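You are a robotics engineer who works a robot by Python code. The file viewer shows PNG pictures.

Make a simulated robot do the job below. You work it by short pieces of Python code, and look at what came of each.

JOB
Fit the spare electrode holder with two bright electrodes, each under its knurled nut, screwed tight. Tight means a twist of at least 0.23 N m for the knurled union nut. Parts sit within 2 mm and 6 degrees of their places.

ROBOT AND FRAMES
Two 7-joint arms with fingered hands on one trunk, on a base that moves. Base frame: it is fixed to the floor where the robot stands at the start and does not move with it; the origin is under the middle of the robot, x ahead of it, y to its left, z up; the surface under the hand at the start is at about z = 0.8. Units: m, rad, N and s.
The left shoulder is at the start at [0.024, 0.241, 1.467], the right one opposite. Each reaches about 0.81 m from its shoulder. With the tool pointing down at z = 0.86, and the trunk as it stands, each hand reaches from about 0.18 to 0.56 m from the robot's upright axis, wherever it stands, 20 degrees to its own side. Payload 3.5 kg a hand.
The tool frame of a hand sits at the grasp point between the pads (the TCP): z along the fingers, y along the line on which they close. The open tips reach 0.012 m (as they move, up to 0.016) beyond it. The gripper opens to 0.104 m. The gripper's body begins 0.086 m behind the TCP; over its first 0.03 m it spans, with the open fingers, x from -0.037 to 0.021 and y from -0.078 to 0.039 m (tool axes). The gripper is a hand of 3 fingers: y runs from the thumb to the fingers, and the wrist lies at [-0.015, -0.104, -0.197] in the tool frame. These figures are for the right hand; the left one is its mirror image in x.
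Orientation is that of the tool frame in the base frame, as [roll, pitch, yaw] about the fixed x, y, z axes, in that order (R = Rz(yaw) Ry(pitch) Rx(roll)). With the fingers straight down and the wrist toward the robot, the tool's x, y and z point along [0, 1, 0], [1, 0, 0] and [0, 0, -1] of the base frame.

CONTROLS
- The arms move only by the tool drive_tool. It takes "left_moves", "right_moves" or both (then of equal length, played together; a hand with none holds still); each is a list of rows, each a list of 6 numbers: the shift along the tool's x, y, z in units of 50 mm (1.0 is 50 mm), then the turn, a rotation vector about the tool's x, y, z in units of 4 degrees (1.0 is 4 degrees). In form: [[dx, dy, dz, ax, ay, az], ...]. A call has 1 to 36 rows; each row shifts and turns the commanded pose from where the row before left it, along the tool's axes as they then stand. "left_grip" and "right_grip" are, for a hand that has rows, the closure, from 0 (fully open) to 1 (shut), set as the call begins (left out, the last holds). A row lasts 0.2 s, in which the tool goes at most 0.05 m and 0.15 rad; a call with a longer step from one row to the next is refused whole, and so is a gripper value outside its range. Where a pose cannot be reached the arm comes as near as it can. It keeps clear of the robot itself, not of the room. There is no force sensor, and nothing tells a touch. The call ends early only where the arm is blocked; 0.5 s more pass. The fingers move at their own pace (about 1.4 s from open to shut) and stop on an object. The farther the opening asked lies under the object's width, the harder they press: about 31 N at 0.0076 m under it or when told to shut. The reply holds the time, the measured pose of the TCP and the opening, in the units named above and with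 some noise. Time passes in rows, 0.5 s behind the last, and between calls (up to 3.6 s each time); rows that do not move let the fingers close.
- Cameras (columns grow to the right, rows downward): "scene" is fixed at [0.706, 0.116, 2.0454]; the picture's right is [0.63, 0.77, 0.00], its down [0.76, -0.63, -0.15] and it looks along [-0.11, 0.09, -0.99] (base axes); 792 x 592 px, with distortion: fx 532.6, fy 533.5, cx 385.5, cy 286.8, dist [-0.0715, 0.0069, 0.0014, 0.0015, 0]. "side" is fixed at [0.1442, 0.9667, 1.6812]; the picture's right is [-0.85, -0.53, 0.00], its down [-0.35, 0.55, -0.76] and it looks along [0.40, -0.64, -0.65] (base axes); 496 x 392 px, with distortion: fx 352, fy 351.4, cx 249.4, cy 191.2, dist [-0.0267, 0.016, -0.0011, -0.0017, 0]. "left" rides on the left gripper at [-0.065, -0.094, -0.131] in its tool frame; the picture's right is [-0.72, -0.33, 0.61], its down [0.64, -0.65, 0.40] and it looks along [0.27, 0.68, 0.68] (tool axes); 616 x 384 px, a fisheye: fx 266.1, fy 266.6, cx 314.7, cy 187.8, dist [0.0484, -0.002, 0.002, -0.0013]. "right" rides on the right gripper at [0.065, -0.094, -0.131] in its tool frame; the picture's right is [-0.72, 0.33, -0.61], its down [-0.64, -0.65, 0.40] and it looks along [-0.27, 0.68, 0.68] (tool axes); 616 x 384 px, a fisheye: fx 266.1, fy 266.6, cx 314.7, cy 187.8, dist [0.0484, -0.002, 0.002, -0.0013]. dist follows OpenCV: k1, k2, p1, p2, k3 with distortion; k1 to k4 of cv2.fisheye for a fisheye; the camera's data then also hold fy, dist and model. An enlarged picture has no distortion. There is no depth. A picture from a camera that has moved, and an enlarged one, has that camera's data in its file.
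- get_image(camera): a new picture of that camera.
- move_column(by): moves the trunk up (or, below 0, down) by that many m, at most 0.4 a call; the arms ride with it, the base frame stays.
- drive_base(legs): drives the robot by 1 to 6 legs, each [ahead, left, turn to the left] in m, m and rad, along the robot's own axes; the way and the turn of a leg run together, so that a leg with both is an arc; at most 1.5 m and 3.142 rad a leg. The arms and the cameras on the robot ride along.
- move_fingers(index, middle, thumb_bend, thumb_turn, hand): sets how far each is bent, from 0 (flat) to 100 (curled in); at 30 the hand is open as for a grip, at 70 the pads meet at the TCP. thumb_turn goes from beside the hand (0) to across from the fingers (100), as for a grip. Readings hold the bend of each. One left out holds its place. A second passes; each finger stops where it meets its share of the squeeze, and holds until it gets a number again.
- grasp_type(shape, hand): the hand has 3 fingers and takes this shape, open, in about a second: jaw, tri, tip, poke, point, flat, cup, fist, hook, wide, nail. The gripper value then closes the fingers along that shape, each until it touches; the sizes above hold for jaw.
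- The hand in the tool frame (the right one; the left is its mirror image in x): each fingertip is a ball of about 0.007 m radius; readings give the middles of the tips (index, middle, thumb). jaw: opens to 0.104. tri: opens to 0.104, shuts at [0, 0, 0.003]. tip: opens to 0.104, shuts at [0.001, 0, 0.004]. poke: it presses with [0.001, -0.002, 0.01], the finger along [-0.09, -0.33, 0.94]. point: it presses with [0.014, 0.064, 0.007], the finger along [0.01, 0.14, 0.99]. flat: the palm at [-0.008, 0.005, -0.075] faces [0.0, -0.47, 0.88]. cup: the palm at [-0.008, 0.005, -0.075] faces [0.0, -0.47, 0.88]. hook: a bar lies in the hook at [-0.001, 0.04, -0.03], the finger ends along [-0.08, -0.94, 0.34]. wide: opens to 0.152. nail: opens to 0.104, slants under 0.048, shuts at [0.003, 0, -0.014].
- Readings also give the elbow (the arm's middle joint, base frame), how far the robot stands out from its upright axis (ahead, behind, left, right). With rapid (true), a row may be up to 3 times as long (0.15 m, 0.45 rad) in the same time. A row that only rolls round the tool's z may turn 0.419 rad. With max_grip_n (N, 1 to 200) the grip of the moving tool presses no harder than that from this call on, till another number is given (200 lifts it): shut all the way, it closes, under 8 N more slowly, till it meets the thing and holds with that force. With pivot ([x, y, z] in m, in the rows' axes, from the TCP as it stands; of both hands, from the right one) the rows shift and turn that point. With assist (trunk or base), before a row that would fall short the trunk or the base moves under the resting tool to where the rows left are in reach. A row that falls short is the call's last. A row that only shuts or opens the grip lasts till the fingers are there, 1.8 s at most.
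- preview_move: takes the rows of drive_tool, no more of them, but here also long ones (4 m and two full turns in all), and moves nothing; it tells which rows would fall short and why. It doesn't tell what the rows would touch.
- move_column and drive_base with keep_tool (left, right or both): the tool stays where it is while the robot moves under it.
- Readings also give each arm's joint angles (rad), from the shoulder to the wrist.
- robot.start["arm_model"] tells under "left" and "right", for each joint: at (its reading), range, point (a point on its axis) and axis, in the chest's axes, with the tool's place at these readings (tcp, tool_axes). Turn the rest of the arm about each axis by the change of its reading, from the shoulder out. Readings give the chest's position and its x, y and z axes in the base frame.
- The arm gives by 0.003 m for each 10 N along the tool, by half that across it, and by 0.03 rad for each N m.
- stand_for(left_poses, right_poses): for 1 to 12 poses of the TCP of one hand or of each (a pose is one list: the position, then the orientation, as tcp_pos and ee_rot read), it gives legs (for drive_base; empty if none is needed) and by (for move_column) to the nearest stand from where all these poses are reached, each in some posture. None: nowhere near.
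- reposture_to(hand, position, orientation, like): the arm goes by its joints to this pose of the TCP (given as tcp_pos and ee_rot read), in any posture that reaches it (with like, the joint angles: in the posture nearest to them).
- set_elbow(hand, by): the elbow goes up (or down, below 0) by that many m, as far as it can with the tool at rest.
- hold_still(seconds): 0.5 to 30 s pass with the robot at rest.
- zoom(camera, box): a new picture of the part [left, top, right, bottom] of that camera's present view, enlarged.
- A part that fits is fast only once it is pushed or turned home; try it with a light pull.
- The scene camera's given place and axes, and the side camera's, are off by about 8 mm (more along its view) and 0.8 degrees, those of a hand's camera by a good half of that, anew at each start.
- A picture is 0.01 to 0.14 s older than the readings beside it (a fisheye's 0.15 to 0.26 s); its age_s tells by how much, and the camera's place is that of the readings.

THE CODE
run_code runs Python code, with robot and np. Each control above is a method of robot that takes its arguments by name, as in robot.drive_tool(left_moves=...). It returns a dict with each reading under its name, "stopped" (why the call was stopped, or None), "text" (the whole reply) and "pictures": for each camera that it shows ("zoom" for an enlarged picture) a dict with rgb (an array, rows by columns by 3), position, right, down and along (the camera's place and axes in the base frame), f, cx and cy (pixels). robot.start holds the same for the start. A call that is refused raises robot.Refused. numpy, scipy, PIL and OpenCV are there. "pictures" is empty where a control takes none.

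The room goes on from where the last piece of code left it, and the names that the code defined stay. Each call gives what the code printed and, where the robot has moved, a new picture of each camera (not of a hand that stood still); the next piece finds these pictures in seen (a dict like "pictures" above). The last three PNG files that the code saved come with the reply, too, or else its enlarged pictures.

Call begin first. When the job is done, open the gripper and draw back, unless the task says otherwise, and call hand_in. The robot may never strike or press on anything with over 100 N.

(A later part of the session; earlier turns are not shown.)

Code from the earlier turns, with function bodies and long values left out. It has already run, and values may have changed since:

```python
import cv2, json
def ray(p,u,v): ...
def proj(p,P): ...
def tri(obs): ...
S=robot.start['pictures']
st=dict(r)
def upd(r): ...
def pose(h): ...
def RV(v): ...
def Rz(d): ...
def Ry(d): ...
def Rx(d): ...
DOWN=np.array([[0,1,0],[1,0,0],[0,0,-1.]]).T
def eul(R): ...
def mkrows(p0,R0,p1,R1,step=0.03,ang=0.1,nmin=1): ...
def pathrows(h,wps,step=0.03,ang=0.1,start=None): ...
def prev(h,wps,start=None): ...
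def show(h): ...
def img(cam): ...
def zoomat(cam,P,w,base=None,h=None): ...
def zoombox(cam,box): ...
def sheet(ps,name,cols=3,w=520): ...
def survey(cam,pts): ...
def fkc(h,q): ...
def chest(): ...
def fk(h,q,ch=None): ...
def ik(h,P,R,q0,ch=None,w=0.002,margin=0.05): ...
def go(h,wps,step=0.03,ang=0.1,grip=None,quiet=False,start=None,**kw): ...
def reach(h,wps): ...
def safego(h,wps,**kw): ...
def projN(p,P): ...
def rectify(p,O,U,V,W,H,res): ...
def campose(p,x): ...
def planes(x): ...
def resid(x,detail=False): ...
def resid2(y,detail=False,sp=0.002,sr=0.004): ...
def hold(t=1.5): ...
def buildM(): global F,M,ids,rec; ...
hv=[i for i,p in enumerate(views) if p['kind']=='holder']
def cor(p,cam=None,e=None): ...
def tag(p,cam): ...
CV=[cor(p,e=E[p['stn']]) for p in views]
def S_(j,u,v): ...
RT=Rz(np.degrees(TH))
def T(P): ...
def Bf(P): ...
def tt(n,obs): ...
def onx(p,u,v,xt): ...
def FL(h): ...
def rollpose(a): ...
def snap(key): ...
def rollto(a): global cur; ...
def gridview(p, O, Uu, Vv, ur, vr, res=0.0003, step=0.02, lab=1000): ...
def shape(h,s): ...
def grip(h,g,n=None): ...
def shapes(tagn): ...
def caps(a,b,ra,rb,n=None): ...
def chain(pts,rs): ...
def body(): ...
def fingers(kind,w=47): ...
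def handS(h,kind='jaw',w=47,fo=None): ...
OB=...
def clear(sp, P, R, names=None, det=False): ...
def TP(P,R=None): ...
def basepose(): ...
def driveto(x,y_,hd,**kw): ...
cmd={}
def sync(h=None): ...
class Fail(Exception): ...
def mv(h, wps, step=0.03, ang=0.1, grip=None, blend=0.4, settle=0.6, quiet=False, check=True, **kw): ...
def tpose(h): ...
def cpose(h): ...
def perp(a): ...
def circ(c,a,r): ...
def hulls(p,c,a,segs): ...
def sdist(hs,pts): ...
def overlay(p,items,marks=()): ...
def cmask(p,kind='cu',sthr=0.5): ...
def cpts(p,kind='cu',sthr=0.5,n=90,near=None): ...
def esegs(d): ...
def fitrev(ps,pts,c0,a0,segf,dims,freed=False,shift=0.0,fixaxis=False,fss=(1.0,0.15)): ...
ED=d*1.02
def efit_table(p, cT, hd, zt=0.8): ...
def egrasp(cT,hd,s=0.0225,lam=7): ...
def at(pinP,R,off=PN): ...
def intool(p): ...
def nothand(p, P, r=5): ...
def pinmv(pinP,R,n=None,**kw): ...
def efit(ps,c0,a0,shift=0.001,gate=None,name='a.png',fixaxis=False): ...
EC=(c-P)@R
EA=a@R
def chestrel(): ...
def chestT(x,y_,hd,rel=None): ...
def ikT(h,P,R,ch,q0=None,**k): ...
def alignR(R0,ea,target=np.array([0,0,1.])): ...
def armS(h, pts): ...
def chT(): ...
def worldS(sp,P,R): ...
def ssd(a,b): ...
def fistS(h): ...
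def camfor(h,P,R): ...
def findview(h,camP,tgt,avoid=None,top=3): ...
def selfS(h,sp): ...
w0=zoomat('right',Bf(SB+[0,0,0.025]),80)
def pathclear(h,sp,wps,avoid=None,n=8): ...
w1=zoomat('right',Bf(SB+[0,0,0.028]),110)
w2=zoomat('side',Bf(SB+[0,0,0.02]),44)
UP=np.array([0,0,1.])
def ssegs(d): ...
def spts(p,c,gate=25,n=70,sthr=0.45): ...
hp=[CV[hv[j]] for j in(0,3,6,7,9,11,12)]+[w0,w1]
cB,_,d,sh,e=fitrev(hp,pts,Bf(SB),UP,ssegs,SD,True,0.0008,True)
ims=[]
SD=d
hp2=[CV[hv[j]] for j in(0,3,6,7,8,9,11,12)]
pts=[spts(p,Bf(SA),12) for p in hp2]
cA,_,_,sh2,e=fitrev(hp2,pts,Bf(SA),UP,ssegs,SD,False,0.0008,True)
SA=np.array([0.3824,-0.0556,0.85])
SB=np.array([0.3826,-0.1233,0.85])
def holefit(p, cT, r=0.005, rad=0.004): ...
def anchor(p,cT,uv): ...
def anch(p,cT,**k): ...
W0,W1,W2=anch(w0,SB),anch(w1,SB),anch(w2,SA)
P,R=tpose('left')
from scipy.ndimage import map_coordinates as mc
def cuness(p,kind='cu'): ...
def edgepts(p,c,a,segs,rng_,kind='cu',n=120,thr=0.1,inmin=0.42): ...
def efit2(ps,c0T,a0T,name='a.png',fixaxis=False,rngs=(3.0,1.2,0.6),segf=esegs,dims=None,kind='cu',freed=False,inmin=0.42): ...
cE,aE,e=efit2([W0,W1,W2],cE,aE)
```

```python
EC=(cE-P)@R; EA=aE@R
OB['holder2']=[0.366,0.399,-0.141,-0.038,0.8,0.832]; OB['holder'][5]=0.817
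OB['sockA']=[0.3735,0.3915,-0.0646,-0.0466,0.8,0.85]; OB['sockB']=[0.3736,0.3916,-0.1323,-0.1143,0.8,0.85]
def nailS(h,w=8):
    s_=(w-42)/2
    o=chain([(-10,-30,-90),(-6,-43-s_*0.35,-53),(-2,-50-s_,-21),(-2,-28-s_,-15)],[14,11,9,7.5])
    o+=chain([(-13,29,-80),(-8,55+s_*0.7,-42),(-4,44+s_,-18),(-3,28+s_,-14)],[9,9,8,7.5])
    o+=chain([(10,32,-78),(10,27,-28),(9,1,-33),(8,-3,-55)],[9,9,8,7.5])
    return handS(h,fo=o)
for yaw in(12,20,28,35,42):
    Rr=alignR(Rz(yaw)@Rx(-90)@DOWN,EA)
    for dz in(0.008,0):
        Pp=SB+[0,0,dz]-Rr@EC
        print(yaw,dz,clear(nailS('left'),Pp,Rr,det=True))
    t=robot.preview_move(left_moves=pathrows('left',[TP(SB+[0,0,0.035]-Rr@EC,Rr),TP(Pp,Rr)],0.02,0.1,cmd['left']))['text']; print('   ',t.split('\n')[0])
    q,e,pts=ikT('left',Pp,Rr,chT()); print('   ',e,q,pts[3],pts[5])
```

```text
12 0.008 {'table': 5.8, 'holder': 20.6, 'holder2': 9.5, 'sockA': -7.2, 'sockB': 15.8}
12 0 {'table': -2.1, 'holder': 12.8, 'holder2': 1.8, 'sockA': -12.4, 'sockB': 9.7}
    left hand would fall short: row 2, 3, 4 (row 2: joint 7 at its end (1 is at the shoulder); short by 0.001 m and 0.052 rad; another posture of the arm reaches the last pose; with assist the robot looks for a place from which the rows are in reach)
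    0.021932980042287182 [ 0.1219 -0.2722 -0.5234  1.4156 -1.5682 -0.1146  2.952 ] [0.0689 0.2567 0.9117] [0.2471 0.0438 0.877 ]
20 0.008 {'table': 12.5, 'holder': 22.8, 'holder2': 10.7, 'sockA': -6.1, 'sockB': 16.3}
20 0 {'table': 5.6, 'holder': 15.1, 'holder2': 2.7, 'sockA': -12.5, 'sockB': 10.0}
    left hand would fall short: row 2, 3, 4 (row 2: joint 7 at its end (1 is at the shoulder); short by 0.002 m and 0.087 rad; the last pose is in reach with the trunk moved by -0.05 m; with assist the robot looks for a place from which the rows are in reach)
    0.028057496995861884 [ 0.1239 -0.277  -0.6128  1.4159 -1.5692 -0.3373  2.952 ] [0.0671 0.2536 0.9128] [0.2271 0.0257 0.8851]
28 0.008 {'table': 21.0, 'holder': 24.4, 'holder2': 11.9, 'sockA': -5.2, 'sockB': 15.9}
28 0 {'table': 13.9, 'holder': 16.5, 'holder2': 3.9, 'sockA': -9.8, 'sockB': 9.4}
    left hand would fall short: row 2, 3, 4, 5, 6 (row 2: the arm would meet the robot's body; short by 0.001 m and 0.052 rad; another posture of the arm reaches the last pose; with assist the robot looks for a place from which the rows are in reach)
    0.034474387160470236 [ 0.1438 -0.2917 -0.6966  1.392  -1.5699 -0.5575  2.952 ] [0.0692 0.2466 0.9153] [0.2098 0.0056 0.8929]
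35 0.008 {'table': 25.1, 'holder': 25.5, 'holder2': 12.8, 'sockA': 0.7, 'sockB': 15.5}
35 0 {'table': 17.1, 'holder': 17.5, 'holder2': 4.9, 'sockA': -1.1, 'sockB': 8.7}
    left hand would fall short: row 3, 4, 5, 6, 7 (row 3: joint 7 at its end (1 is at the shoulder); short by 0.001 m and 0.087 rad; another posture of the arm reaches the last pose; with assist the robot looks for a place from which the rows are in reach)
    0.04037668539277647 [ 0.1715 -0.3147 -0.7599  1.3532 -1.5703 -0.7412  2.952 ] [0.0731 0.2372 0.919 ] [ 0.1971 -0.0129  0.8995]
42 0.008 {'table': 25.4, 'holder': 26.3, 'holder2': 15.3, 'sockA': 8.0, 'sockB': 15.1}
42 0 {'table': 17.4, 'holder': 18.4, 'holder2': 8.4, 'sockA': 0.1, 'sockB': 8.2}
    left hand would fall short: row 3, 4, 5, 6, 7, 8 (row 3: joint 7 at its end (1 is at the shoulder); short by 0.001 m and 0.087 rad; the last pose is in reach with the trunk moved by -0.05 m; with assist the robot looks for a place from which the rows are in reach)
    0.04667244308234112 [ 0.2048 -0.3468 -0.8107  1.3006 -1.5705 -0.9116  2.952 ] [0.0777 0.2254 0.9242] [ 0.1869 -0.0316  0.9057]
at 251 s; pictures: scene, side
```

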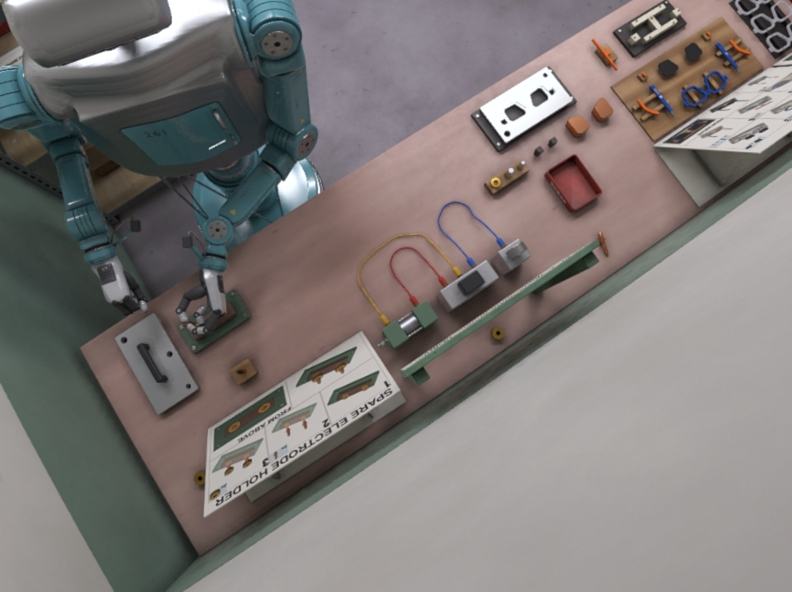

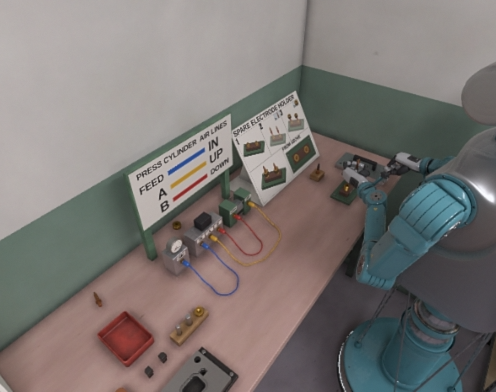

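```python
RI=alignR(Rz(28)@Rx(-90)@DOWN,EA)
P0,R0_=cpose('left')
mv('left',[(P0+[0,0,0.03],R0_),(P0+[0.01,0.12,0.055],R0_)],step=0.015)
P0,R0_=cpose('left')
qf,e,pts=ikT('left',SA-RI@EC,RI,chT(),q0=[0.3,0.05,-1.0,1.5,1.7,0.6,0.0]); print(qf,e,pts[3],pts[5],clear(nailS('left'),SA-RI@EC,RI,det=True))
qn,e,pts=ikT('left',P0,R0_,chT(),q0=qf); print(qn,e,pts[3])
qa=np.array(st['left_joint angles'])
for s_ in np.linspace(0,1,7):
    p,R,pts,_=fk('left',qa+(qn-qa)*s_,chT()); print(p,R@EA)
```

```text
left T [ 0.3959 -0.0142  0.9682] dev mm [-0.7 -2.9  3. ] deg [ 0.01 -0.01 -0.06] w 0.0037 q [0.284, 0.372, -0.862, 2.042, -0.731, -0.635, 2.592] elbT [0.1645 0.418  0.9158]
[ 0.2542  0.022  -0.9824  1.4314  1.545   0.8485  0.2222] 2.1434511250018864e-05 [0.1215 0.3215 0.9003] [0.2051 0.0598 0.8471] {'table': 14.0, 'holder': 27.9, 'holder2': 22.5, 'sockA': 9.4}
[ 0.5013  0.5003 -1.1205  2.0387  2.3326  0.8107 -0.2671] 6.947300160450893e-05 [0.2196 0.4366 0.9443]
[ 0.3965 -0.012   0.9667] [ 0.0181 -0.1207  0.9926]
[ 0.3226 -0.0543  0.9609] [-0.0534 -0.1576  0.9861]
[ 0.2675 -0.0637  0.9951] [-0.1411  0.0075  0.99  ]
[ 0.258  -0.0527  1.0414] [-0.1763  0.2208  0.9593]
[ 0.2946 -0.0368  1.0665] [-0.1879  0.3133  0.9309]
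[ 0.3539 -0.0243  1.0437] [-0.1463  0.1995  0.969 ]
[ 0.3963 -0.0125  0.9664] [ 0.0175 -0.1176  0.9929]
at 254 s; pictures: scene, left, side
```

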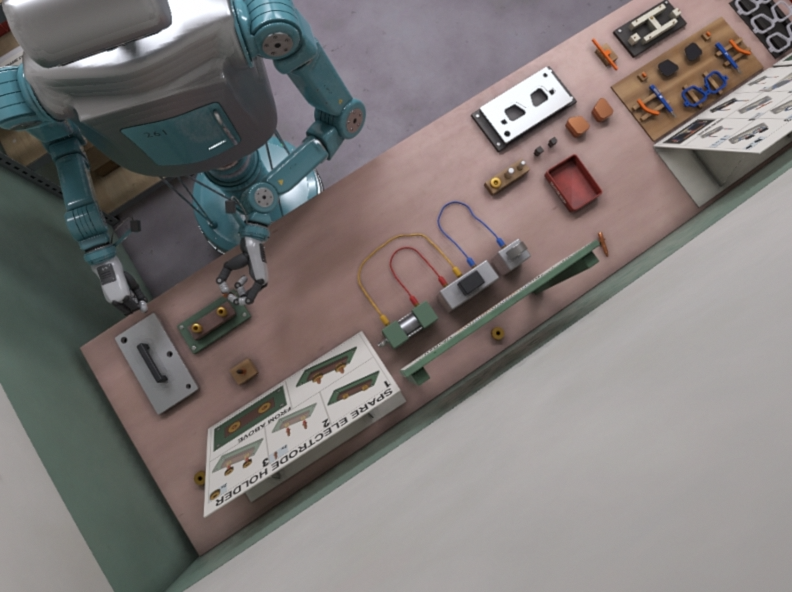

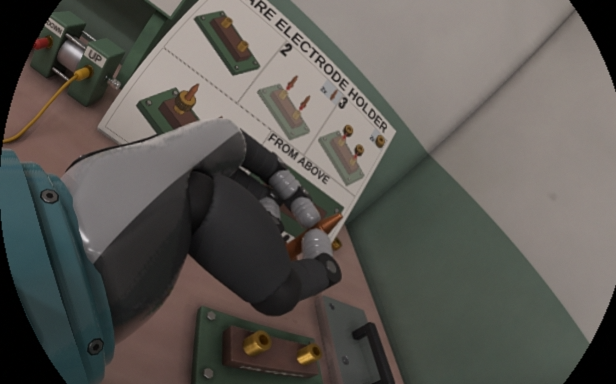

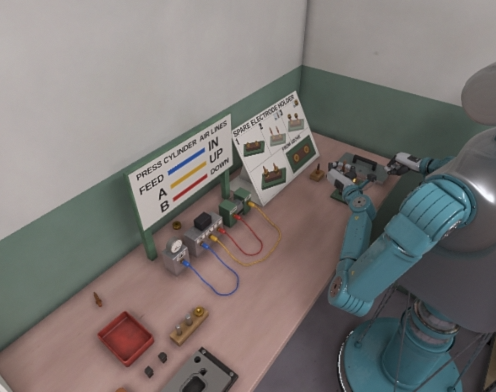

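```python
mv('left',[([0.48,0.04,0.96],R0_)],step=0.015)
P0,R0_=cpose('left'); qa=np.array(st['left_joint angles'])
qn,e,pts=ikT('left',P0,R0_,chT(),q0=qa+[0,0,0,0,np.pi,-2*qa[5],-np.pi]); print(qn,e,pts[3])
for s_ in np.linspace(0,1,7):
    p,R,pts,_=fk('left',qa+(qn-qa)*s_,chT()); print(p,R@EA)
r=upd(robot.reposture_to(hand='left',position=[float(v) for v in Bf(P0)],orientation=eul(RT@R0_),like=[float(v) for v in qn])); hold(0.8); sync('left'); show('left')
zb_=zoomat('left',pose('left')[0],140)
```

```text
left T [0.481  0.0405 0.9591] dev mm [ 1.   0.5 -0.9] deg [ 0.08 -0.01  0.02] w 0.0037 q [0.335, 0.483, -0.667, 1.906, -0.508, -0.398, 2.553] elbT [0.1866 0.4491 0.9322]
[ 0.3366  0.4787 -0.6706  1.9066  2.6329  0.4038 -0.591 ] 3.171950593653835e-07 [0.188  0.4476 0.9321]
[0.4813 0.0421 0.9596] [ 0.0165 -0.1178  0.9929]
[0.4415 0.0152 0.955 ] [-0.0095 -0.142   0.9898]
[0.4143 0.0042 0.9775] [-0.0842 -0.0538  0.995 ]
[0.4126 0.0086 1.0066] [-0.149   0.0614  0.9869]
[0.4347 0.0221 1.0206] [-0.1718  0.1063  0.9794]
[0.465  0.0355 1.0049] [-0.1178  0.0402  0.9922]
[0.4804 0.0402 0.9596] [ 0.0175 -0.1184  0.9928]
Traceback (most recent call last):
  File "code56", line 7, in <module>
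    r=upd(robot.reposture_to(hand='left',position=[float(v) for v in Bf(P0)],orientation=eul(RT@R0_),like=[float(v) for v in qn])); hold(0.8); sync('left'); show('left')
          ~~~~~~~~~~~~~~~~~~^^^^^^^^^^^^^^^^^^^^^^^^^^^^^^^^^^^^^^^^^^^^^^^^^^^^^^^^^^^^^^^^^^^^^^^^^^^^^^^^^^^^^^^^^^^^^^^^^^^^^
Refused: it found no way there; nothing moved
at 257 s; pictures: scene, left, side
```

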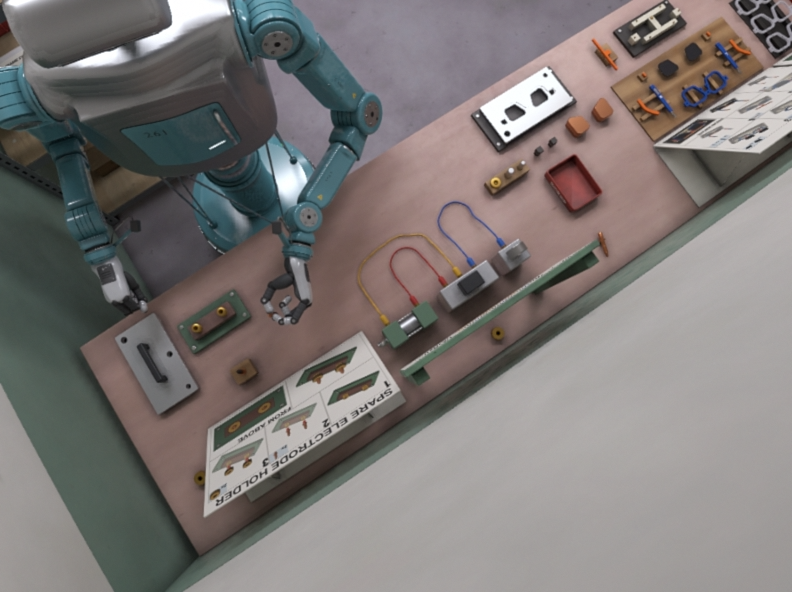

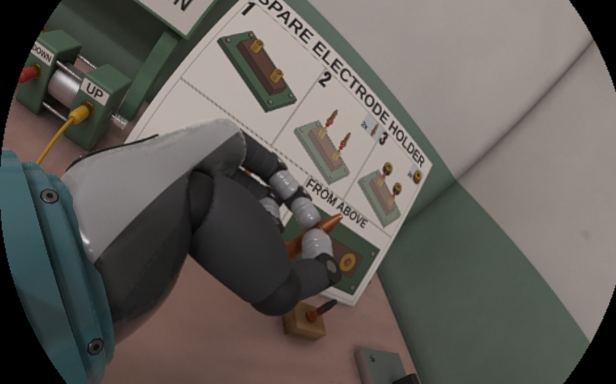

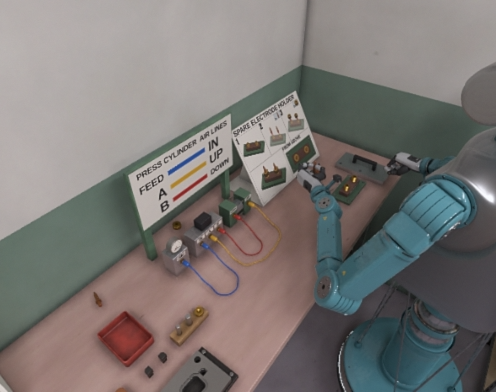

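```python
qa=np.array(st['left_joint angles']); ch=chT()
q1=qa.copy(); q1[4]=1.6; q1[5]=-0.3; q1[6]=qa[6]+(qa[4]-1.6)*0.95
q2=q1.copy(); q2[5]=0.55
path=[qa+(q1-qa)*s_ for s_ in np.linspace(0,1,12)[1:]]+[q1+(q2-q1)*s_ for s_ in np.linspace(0,1,7)[1:]]
wps=[fk('left',q,ch)[:2] for q in path]
for p,R in wps: print(p,R@EA,round(clear(nailS('left'),p,R),3))
rows=pathrows('left',[TP(*w) for w in wps],0.03,0.12,cmd['left']); print(len(rows)); print(robot.preview_move(left_moves=rows)['text'])
```

```text
[0.472  0.0348 0.948 ] [ 0.0467 -0.1554  0.9867] 0.105
[0.4607 0.0275 0.939 ] [ 0.0665 -0.1858  0.9803] 0.105
[0.448  0.0203 0.933 ] [ 0.0764 -0.2076  0.9752] 0.105
[0.4344 0.0135 0.93  ] [ 0.0776 -0.2195  0.9725] 0.105
[0.4206 0.0074 0.9299] [ 0.0718 -0.2207  0.9727] 0.103
[0.407  0.0022 0.9327] [ 0.0608 -0.2109  0.9756] 0.102
[ 0.3943 -0.002   0.9381] [ 0.0466 -0.1903  0.9806] 0.099
[ 0.3829 -0.0051  0.9456] [ 0.0308 -0.1597  0.9867] 0.099
[ 0.3731 -0.0071  0.955 ] [ 0.0147 -0.1204  0.9926] 0.102
[ 0.3652 -0.008   0.9657] [-0.0007 -0.0743  0.9972] 0.105
[ 0.3594 -0.0077  0.9773] [-0.0149 -0.0234  0.9996] 0.105
[ 0.3861 -0.0014  0.9925] [-0.03    0.0414  0.9987] 0.105
[0.4115 0.0092 1.0076] [-0.053   0.1036  0.9932] 0.105
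[0.4351 0.0238 1.0221] [-0.0834  0.162   0.9832] 0.105
[0.4565 0.0422 1.0358] [-0.1205  0.2154  0.9691] 0.105
[0.4752 0.0639 1.0485] [-0.1636  0.2627  0.9509] 0.105
[0.4908 0.0886 1.0598] [-0.2119  0.303   0.9291] 0.105
23
every row is in reach
left fingertips at the last pose, as now bent (base frame): [[0.5, 0.063, 1.058], [0.482, 0.094, 1.027], [0.481, 0.059, 1.055]]
at 257 s; pictures: scene, side
```

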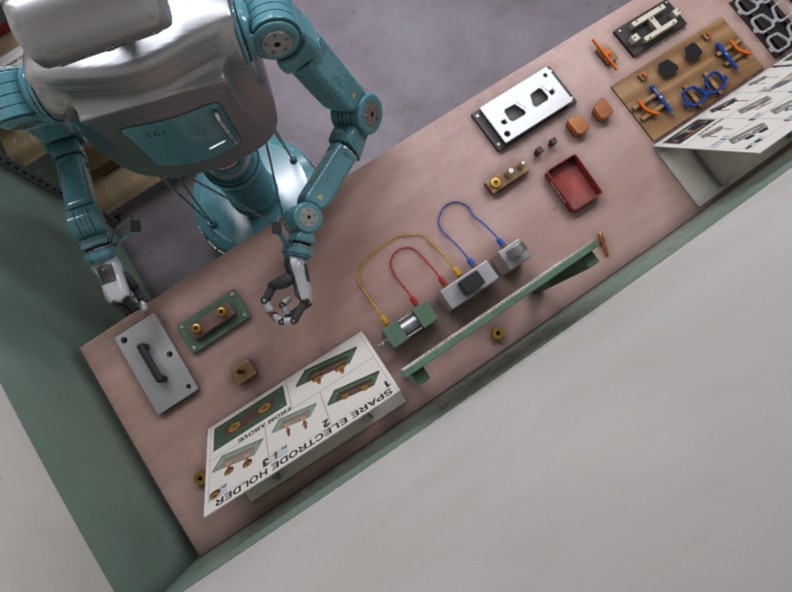

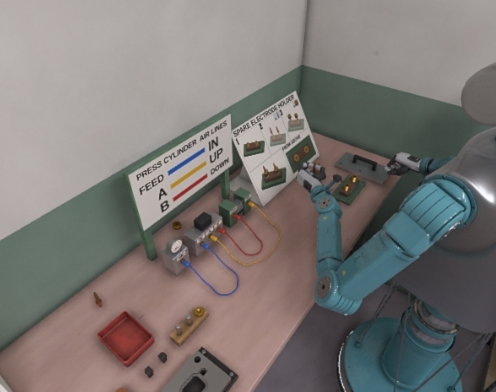

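```python
mv('left',wps[:11],step=0.01,ang=0.05)
qa=np.array(st['left_joint angles']); q2=qa.copy(); q2[5]=0.45
if qa[4]>0.9:
    mv('left',[fk('left',qa+(q2-qa)*s_,chT())[:2] for s_ in np.linspace(0,1,6)[1:]],step=0.015,ang=0.08)
```

```text
left T [ 0.3584 -0.0092  0.9773] dev mm [-1.  -1.5  0. ] deg [-0.14  0.22 -0.06] w 0.0037 q [0.569, 0.663, -1.011, 1.909, -0.106, 0.035, 2.44] elbT [0.2435 0.4734 0.9735]
at 262 s; pictures: scene, left, side
```

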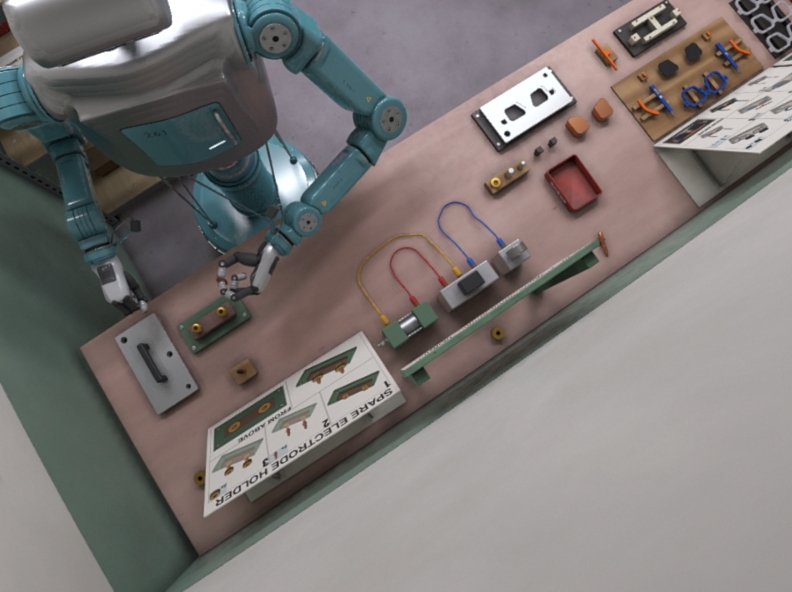

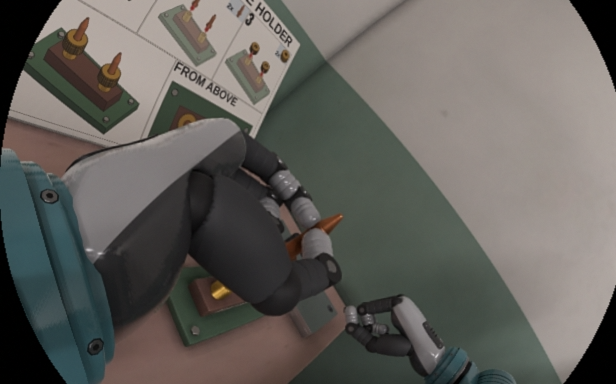

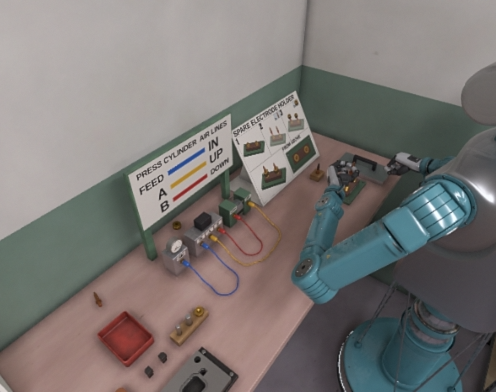

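```python
qa=np.array(st['left_joint angles']); q2=qa.copy(); q2[4]=1.5; q2[6]=qa[6]+qa[4]-1.5; q2[5]=0.35
for s_ in np.linspace(0,1,5):
    p,R,pts,_=fk('left',qa+(q2-qa)*s_,chT()); print(p,R@EA)
try:
    r=upd(robot.reposture_to(hand='left',position=[float(v) for v in Bf(p)],orientation=eul(RT@R),like=[float(v) for v in q2])); hold(0.8); sync('left'); show('left')
except robot.Refused as e: print(e)
```

```text
[ 0.3581 -0.0079  0.977 ] [-0.0084 -0.0213  0.9997]
[ 0.3529 -0.0058  0.9944] [-0.0293  0.0562  0.998 ]
[ 0.3611 -0.0007  1.0136] [-0.0535  0.1402  0.9887]
[0.3827 0.007  1.0264] [-0.0769  0.1922  0.9783]
[0.4132 0.016  1.0256] [-0.0854  0.1826  0.9795]
left p [ 0.4125 -0.0193  1.0256] z [-0.2066 -0.9476  0.2435] y [ 0.9779 -0.1922  0.0818] w 0.0034 q [0.569, 0.667, -1.014, 1.911, 1.508, 0.353, 0.829] elb [0.2806, 0.4541, 0.9748]
at 266 s; pictures: scene, left, side
```

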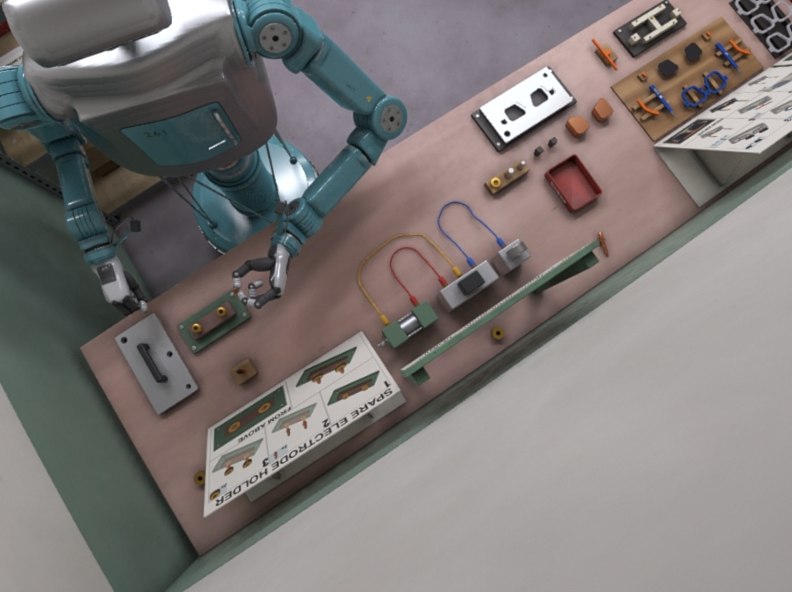

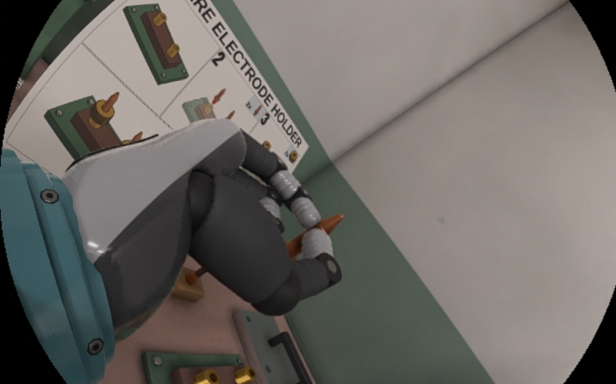

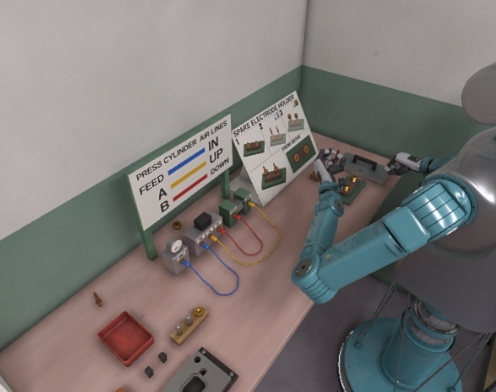

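```python
mv('left',[(SA+[0,0,0.11]-RI@EC,RI)],step=0.015,ang=0.06)
mv('left',[(SA+[0,0,0.032]-RI@EC,RI)],step=0.012,ang=0.06)
av=selfS('left',nailS('left'))
VV={}
for az,dist,z_ in[(10,0.22,0.93),(40,0.22,0.95),(50,0.22,0.97),(60,0.2,1.0),(70,0.2,1.02)]:
    cp_=SA-Rz(az)@np.array([dist,0,0]); cp_[2]=z_; print(az,cp_); VV[az]=findview('right',cp_,SA,av,top=2)
w1=zoomat('right',Bf(SA+[0,0,0.025]),110)
w2=zoomat('side',Bf(SA+[0,0,0.02]),44)
```

```text
left T [ 0.3899 -0.0615  0.9847] dev mm [0.3 2.2 0.4] deg [-0.11 -0.09 -0.03] w 0.0034 q [0.394, 0.119, -1.089, 1.836, 1.976, 1.031, -0.222] elbT [0.1671 0.3376 0.9092]
left T [ 0.3913 -0.0639  0.9074] dev mm [ 1.7 -0.2  1.1] deg [-0.11 -0.09 -0.03] w 0.0034 q [0.38, 0.113, -1.145, 1.566, 1.782, 1.0, 0.101] elbT [0.1607 0.3365 0.9063]
10 [ 0.1657 -0.0938  0.93  ]
0.055 (-20, 0, -30) [ 0.2839 -0.2069  0.8608] [-0.27  0.12 -0.07  2.34 -0.16 -0.77  0.25] [134.  77.]
0.055 (0, 0, -30) [ 0.3154 -0.1597  0.8608] [-0.14  0.39 -0.2   2.26  0.17 -0.72  0.16] [210. 130.]
40 [ 0.2139 -0.197   0.95  ]
0.072 (-120, 15, -30) [ 0.0994 -0.3038  0.8661] [-0.15 -0.24 -0.07  2.2  -1.47 -1.71  1.54] [231. 283.]
0.051 (30, 0, -30) [ 0.3765 -0.1792  0.8808] [ 0.25  0.4  -0.04  1.86  1.18 -1.01 -0.76] [197. 147.]
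50 [ 0.241  -0.2241  0.97  ]
0.051 (-120, 0, -30) [ 0.1091 -0.3208  0.9008] [ 0.06 -0.21 -0.    2.19 -1.5  -1.83  1.09] [233. 293.]
0.041 (50, 0, -30) [ 0.3877 -0.1518  0.9008] [ 0.47  0.25  0.04  1.64  1.29 -1.42 -1.04] [218. 190.]
60 [ 0.2824 -0.2288  1.    ]
0.056 (60, 0, -15) [ 0.4028 -0.152   0.8944] [ 0.7   0.23 -0.09  1.47  1.12 -1.63 -1.05] [238. 165.]
0.047 (50, 0, -15) [ 0.4143 -0.1741  0.8944] [ 0.67  0.27 -0.08  1.5   1.09 -1.52 -0.94] [209. 142.]
70 [ 0.314  -0.2435  1.02  ]
0.055 (60, 0, 0) [ 0.4186 -0.1942  0.8852] [ 0.86  0.22 -0.16  1.29  0.91 -1.72 -1.08] [246. 102.]
0.057 (90, 0, -30) [ 0.3799 -0.0938  0.9508] [ 0.89  0.18 -0.17  1.19  1.51 -1.89 -1.32] [237. 284.]
at 271 s; pictures: scene, left, side, 561_zoom.png, 563_zoom.png
```

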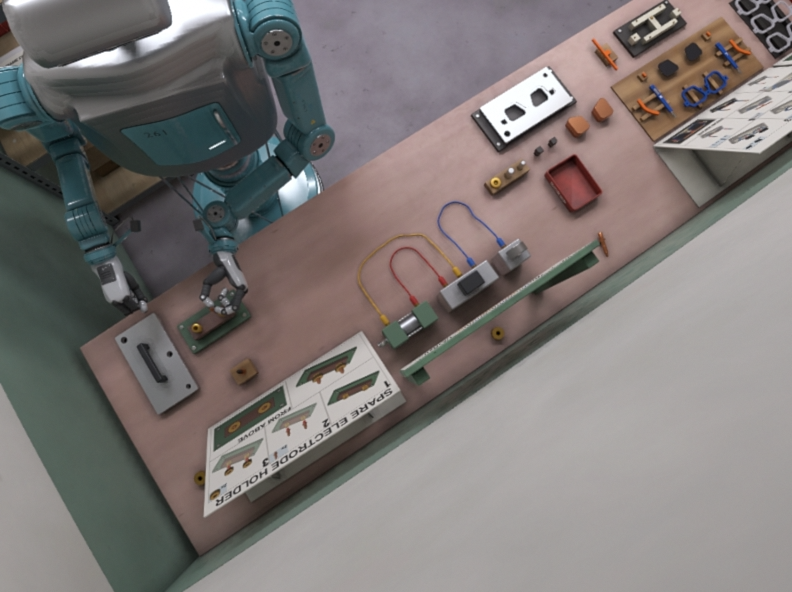

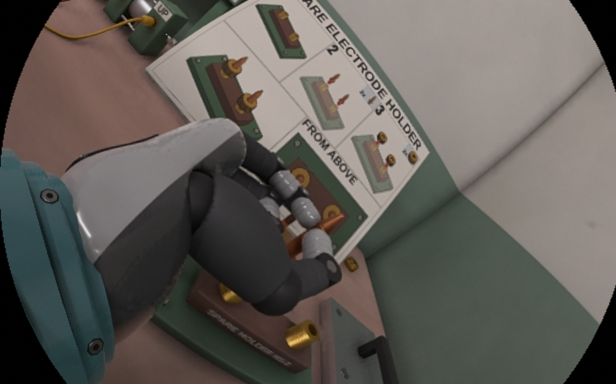

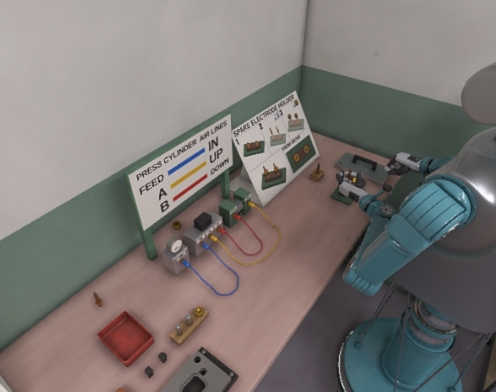

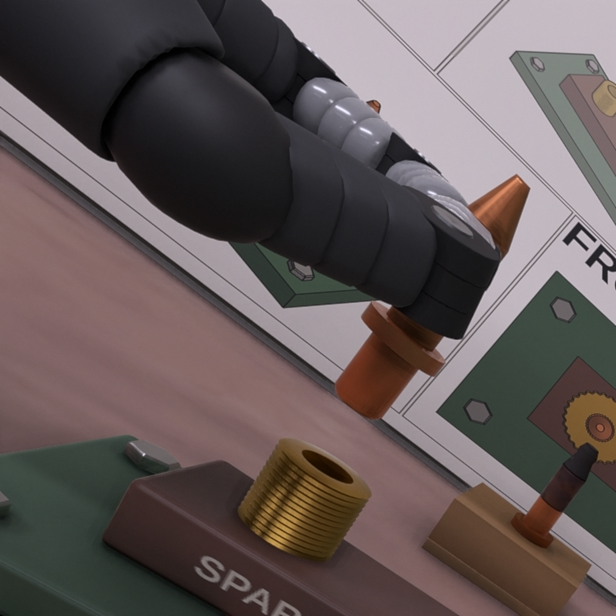

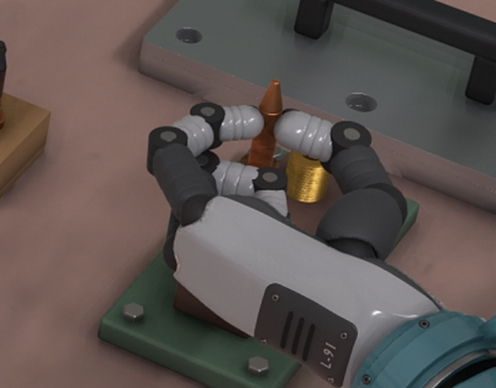

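```python
SIDESH=W2['position']-cor(S['side'],'side')['position']
def shifted(p,s_,ref=None):
    q=dict(p); q['position']=p['position']+s_
    if ref is not None: q['ref']=ref
    return q
def measureA(c0=None,a0=None,useleft=True):
    P,R=cpose('left')
    c0=P+R@EC if c0 is None else c0; a0=R@EA if a0 is None else a0
    w1=anch(zoomat('right',Bf(c0+[0,0,0.0]),110),SA)
    w2=shifted(zoomat('side',Bf(c0+[0,0,0.0]),44),SIDESH,SB)
    w3=anch(zoomat('scene',Bf(SA+[0,-0.03,0.02]),70),SB)
    ps=[w1,w2,w3]
    cE,aE,e=efit2(ps,c0,a0)
    print('collar',(cE-SA)*1000,'butt',(cE-aE*ED[0]-SA)*1000,'tilt deg',np.degrees(aE[:2]),e,'in tool',(cE-P)@R,aE@R)
    return cE,aE
cE,aE=measureA()
```

```text
anchor shift mm [-0.11  1.53  0.58] 0.35
  anchor shift mm [ 0.65  0.65 -0.33] 0.35
collar [ 0.2826  1.2649 32.8282] butt [-0.4927  2.2052 16.1411] tilt deg [ 2.6551 -3.2199] 0.13134578572075015 in tool [ 0.023  -0.0017 -0.0137] [-0.9892 -0.008   0.146 ]
at 271 s; pictures: a.png
```

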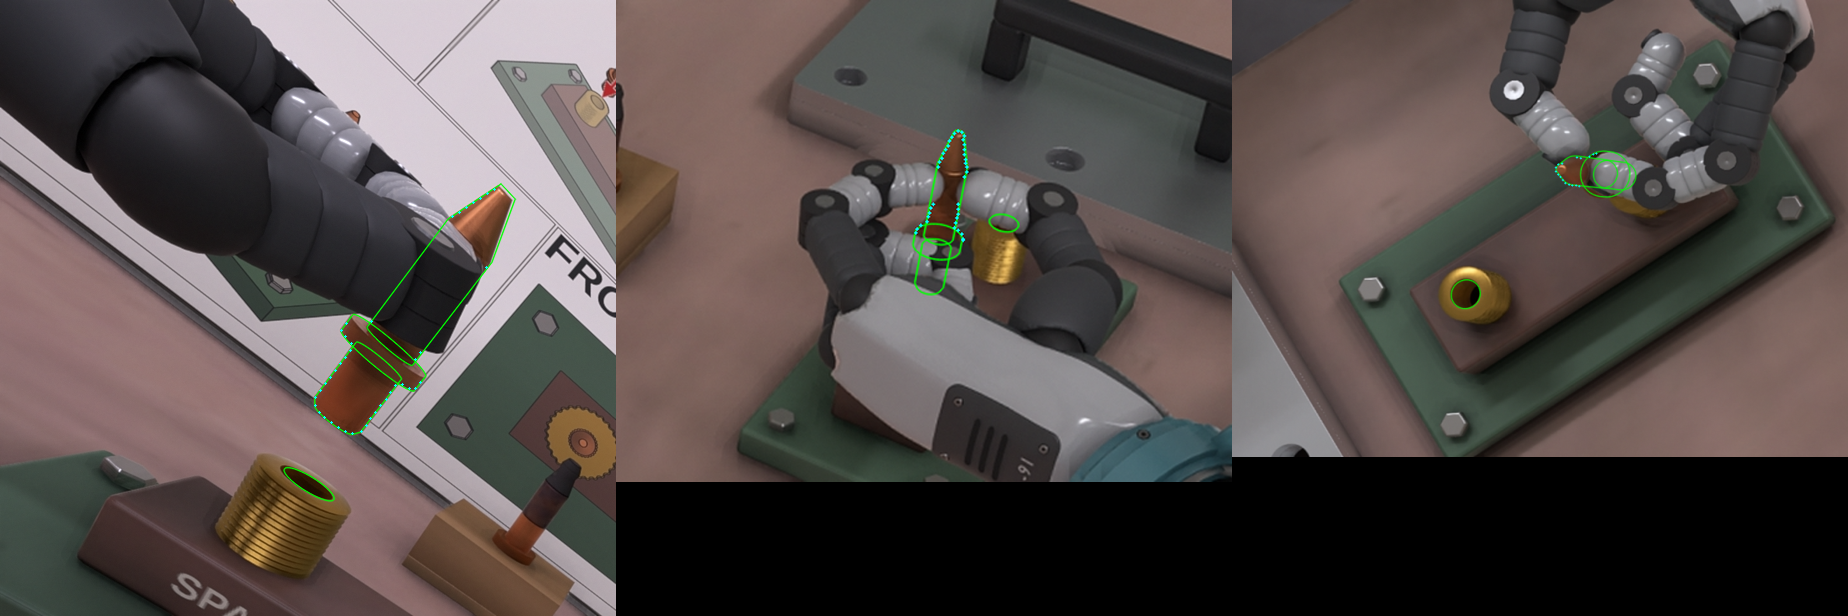

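```python
P,R=cpose('left'); EC=(cE-P)@R; EA=aE@R
RI=alignR(R,EA,(aE+UP)/np.linalg.norm(aE+UP))
EB=EC-EA*ED[0]
print(clear(nailS('left'),SA+[0,0,-0.013]-RI@EB,RI,det=True))
mv('left',[(SA+[0,0,0.0025]-RI@EB,RI)],step=0.005,ang=0.03,blend=0)
cE,aE=measureA()
```

```text
{'table': 10.6, 'holder': 26.6, 'holder2': 24.9, 'sockA': 10.5}
left T [ 0.3886 -0.0635  0.8943] dev mm [-1.2  1.3  0.7] deg [-0.03 -0.05 -0.03] w 0.0034 q [0.382, 0.103, -1.164, 1.489, 1.7, 1.012, 0.216] elbT [0.1603 0.3326 0.9066]
  anchor shift mm [-0.01  1.29  0.7 ] 0.35
  anchor shift mm [ 0.71  0.61 -0.34] 0.35
collar [-1.2897  0.5587 19.6964] butt [-1.6529  1.0895  2.9772] tilt deg [ 1.2437 -1.8175] 0.14927327394852918 in tool [ 0.0224 -0.0027 -0.0153] [-0.9888 -0.011   0.1485]
at 273 s; pictures: scene, left, side, a.png
```

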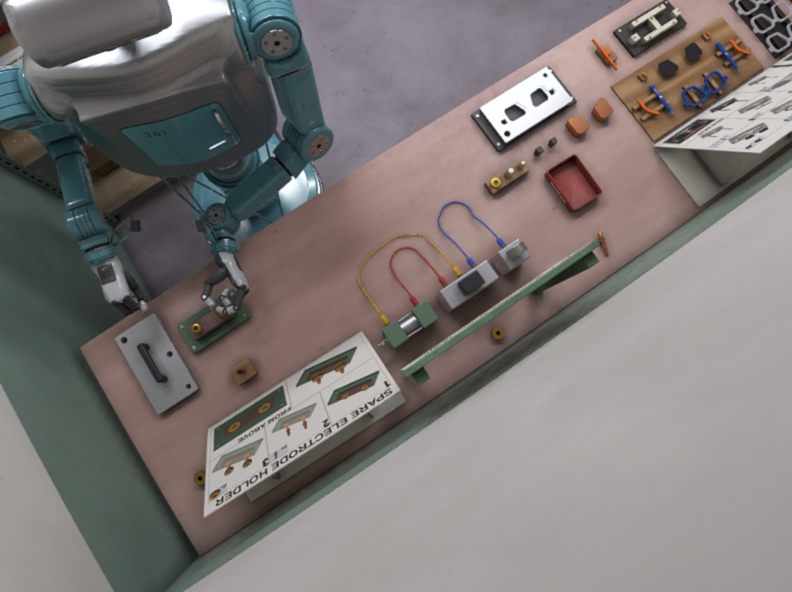

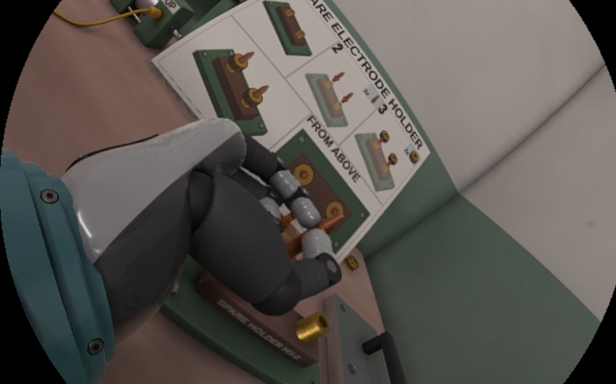

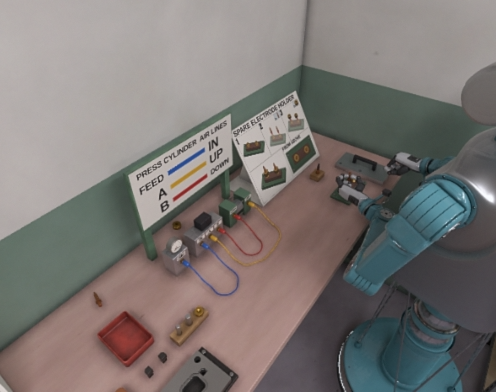

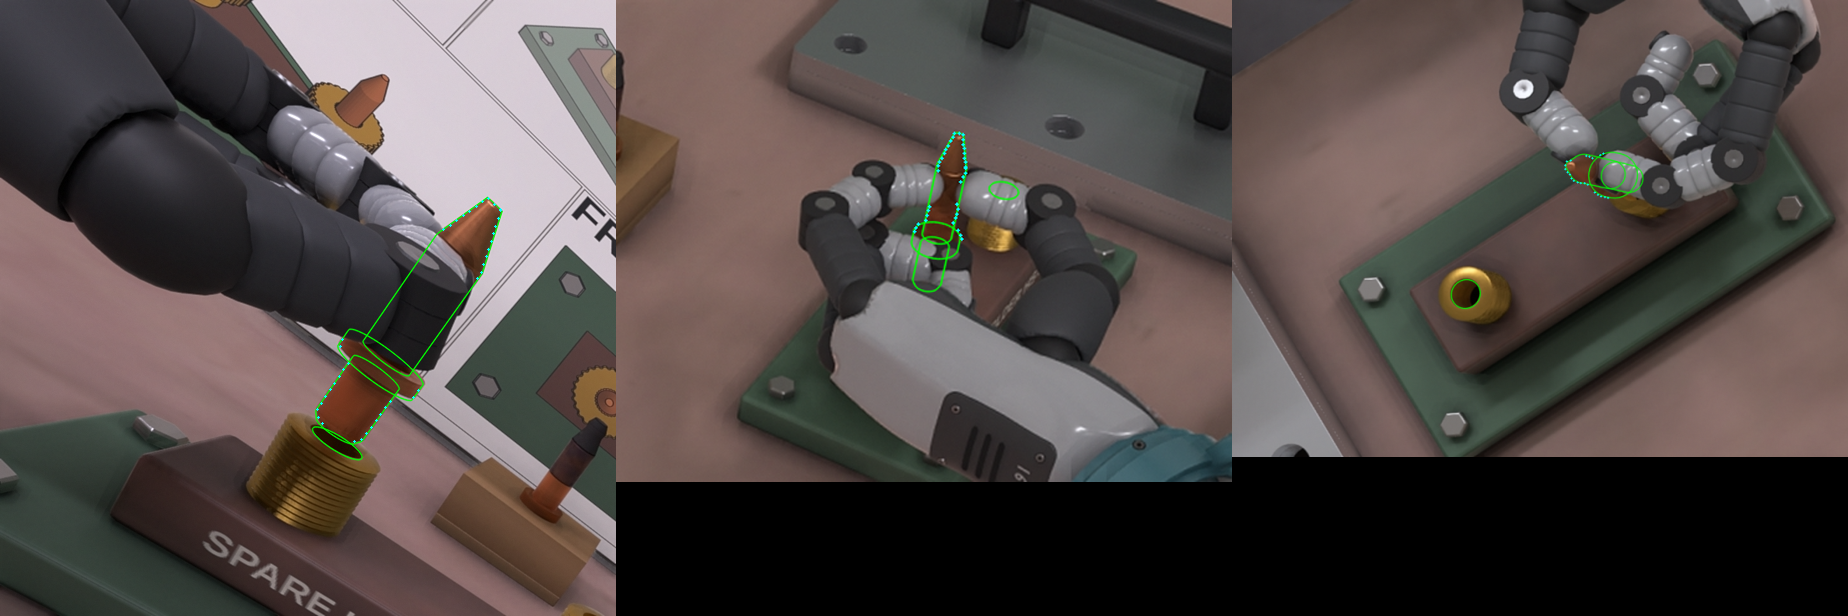

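```python
def nudge(h,d,**kw):
    P,R=cpose(h); kw.setdefault('blend',0); kw.setdefault('step',0.003); mv(h,[(P+np.array(d)*1e-3,R)],**kw)
P,R=cpose('left'); EC=(cE-P)@R; EA=aE@R
nudge('left',[1.65,-1.1,-1.3])
cE,aE=measureA()
```

```text
left T [ 0.3903 -0.0653  0.8922] dev mm [-1.2  0.6 -0.1] deg [-0.23 -0.18 -0.03] w 0.0034 q [0.389, 0.096, -1.164, 1.468, 1.693, 1.011, 0.232] elbT [0.1615 0.3278 0.9075]
  anchor shift mm [-0.03  1.41  0.72] 0.29
  anchor shift mm [ 0.71  0.61 -0.34] 0.35
collar [ 1.3385 -1.1018 18.0906] butt [ 1.0963 -0.6212  1.3677] tilt deg [ 0.8292 -1.6459] 0.20520502946660976 in tool [ 0.0228 -0.0021 -0.0144] [-0.9897 -0.016   0.1425]
at 274 s; pictures: scene, side, a.png
```

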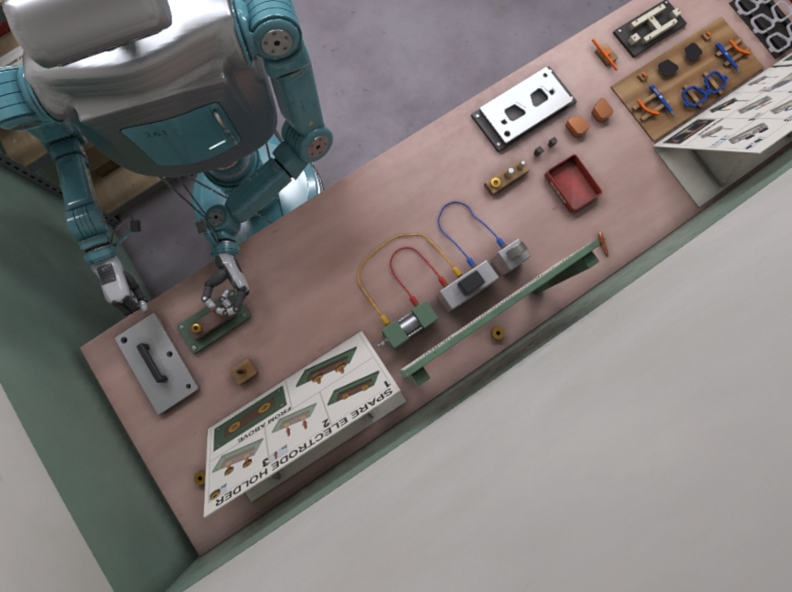

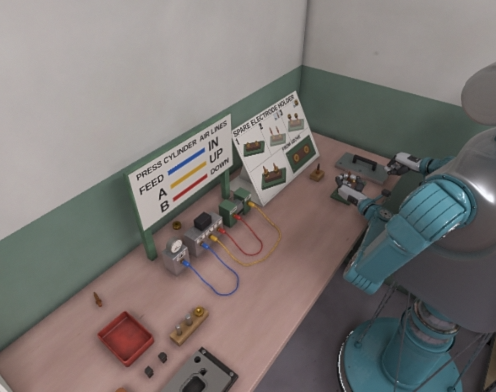

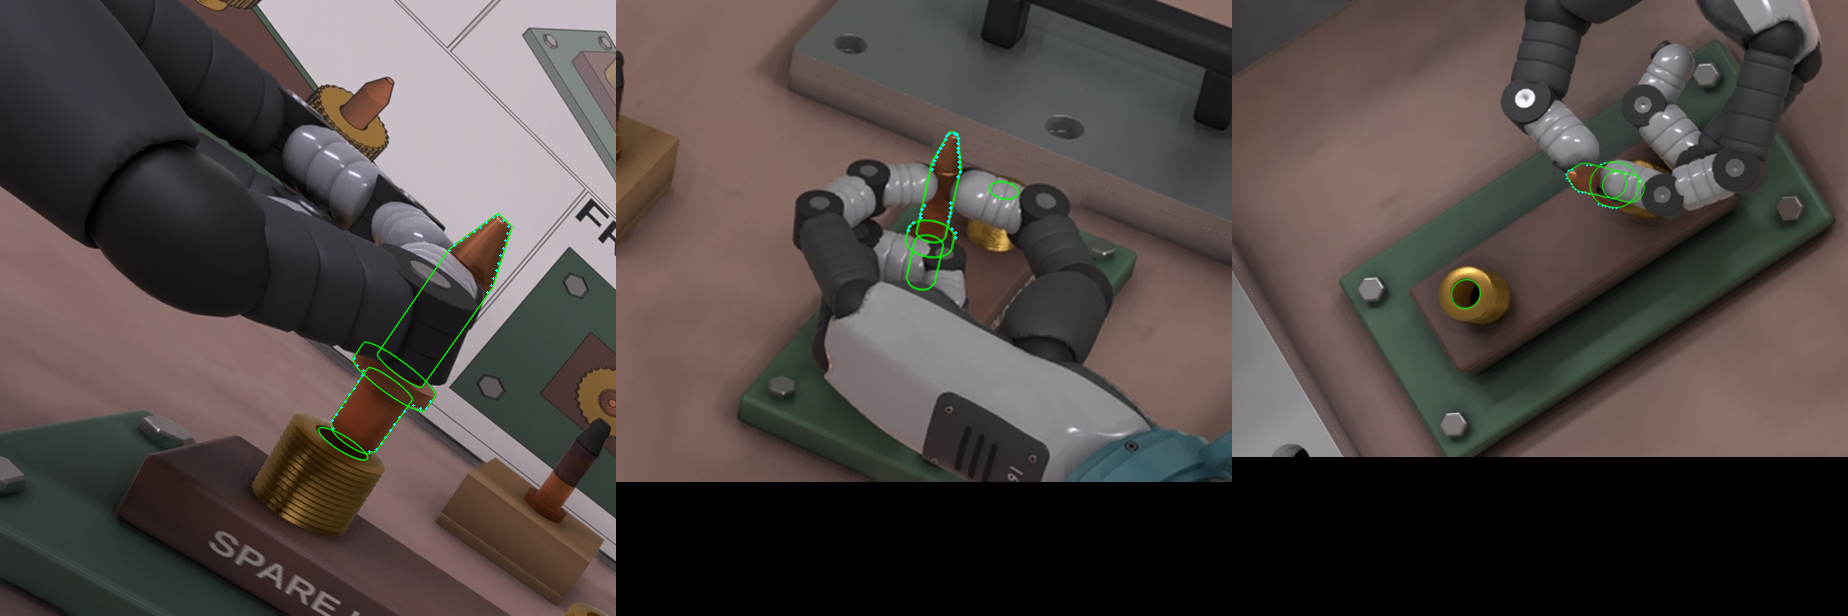

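```python
P,R=cpose('left'); EC=(cE-P)@R; EA=aE@R
nudge('left',[-0.8,0.45,-0.3])
cE,aE=measureA()
```

```text
left T [ 0.3903 -0.0653  0.8921] dev mm [-0.4  0.2  0.1] deg [-0.13 -0.13 -0.03] w 0.0034 q [0.389, 0.096, -1.164, 1.468, 1.693, 1.011, 0.232] elbT [0.1615 0.3278 0.9075]
  anchor shift mm [-0.01  1.32  0.72] 0.29
  anchor shift mm [ 0.65  0.65 -0.33] 0.35
collar [ 1.4187 -1.0799 17.7661] butt [ 1.1959 -0.6233  1.0423] tilt deg [ 0.7632 -1.5634] 0.1506919728607684 in tool [ 0.0229 -0.0015 -0.0136] [-0.9899 -0.0164  0.1407]
at 275 s; pictures: scene, side, a.png
```

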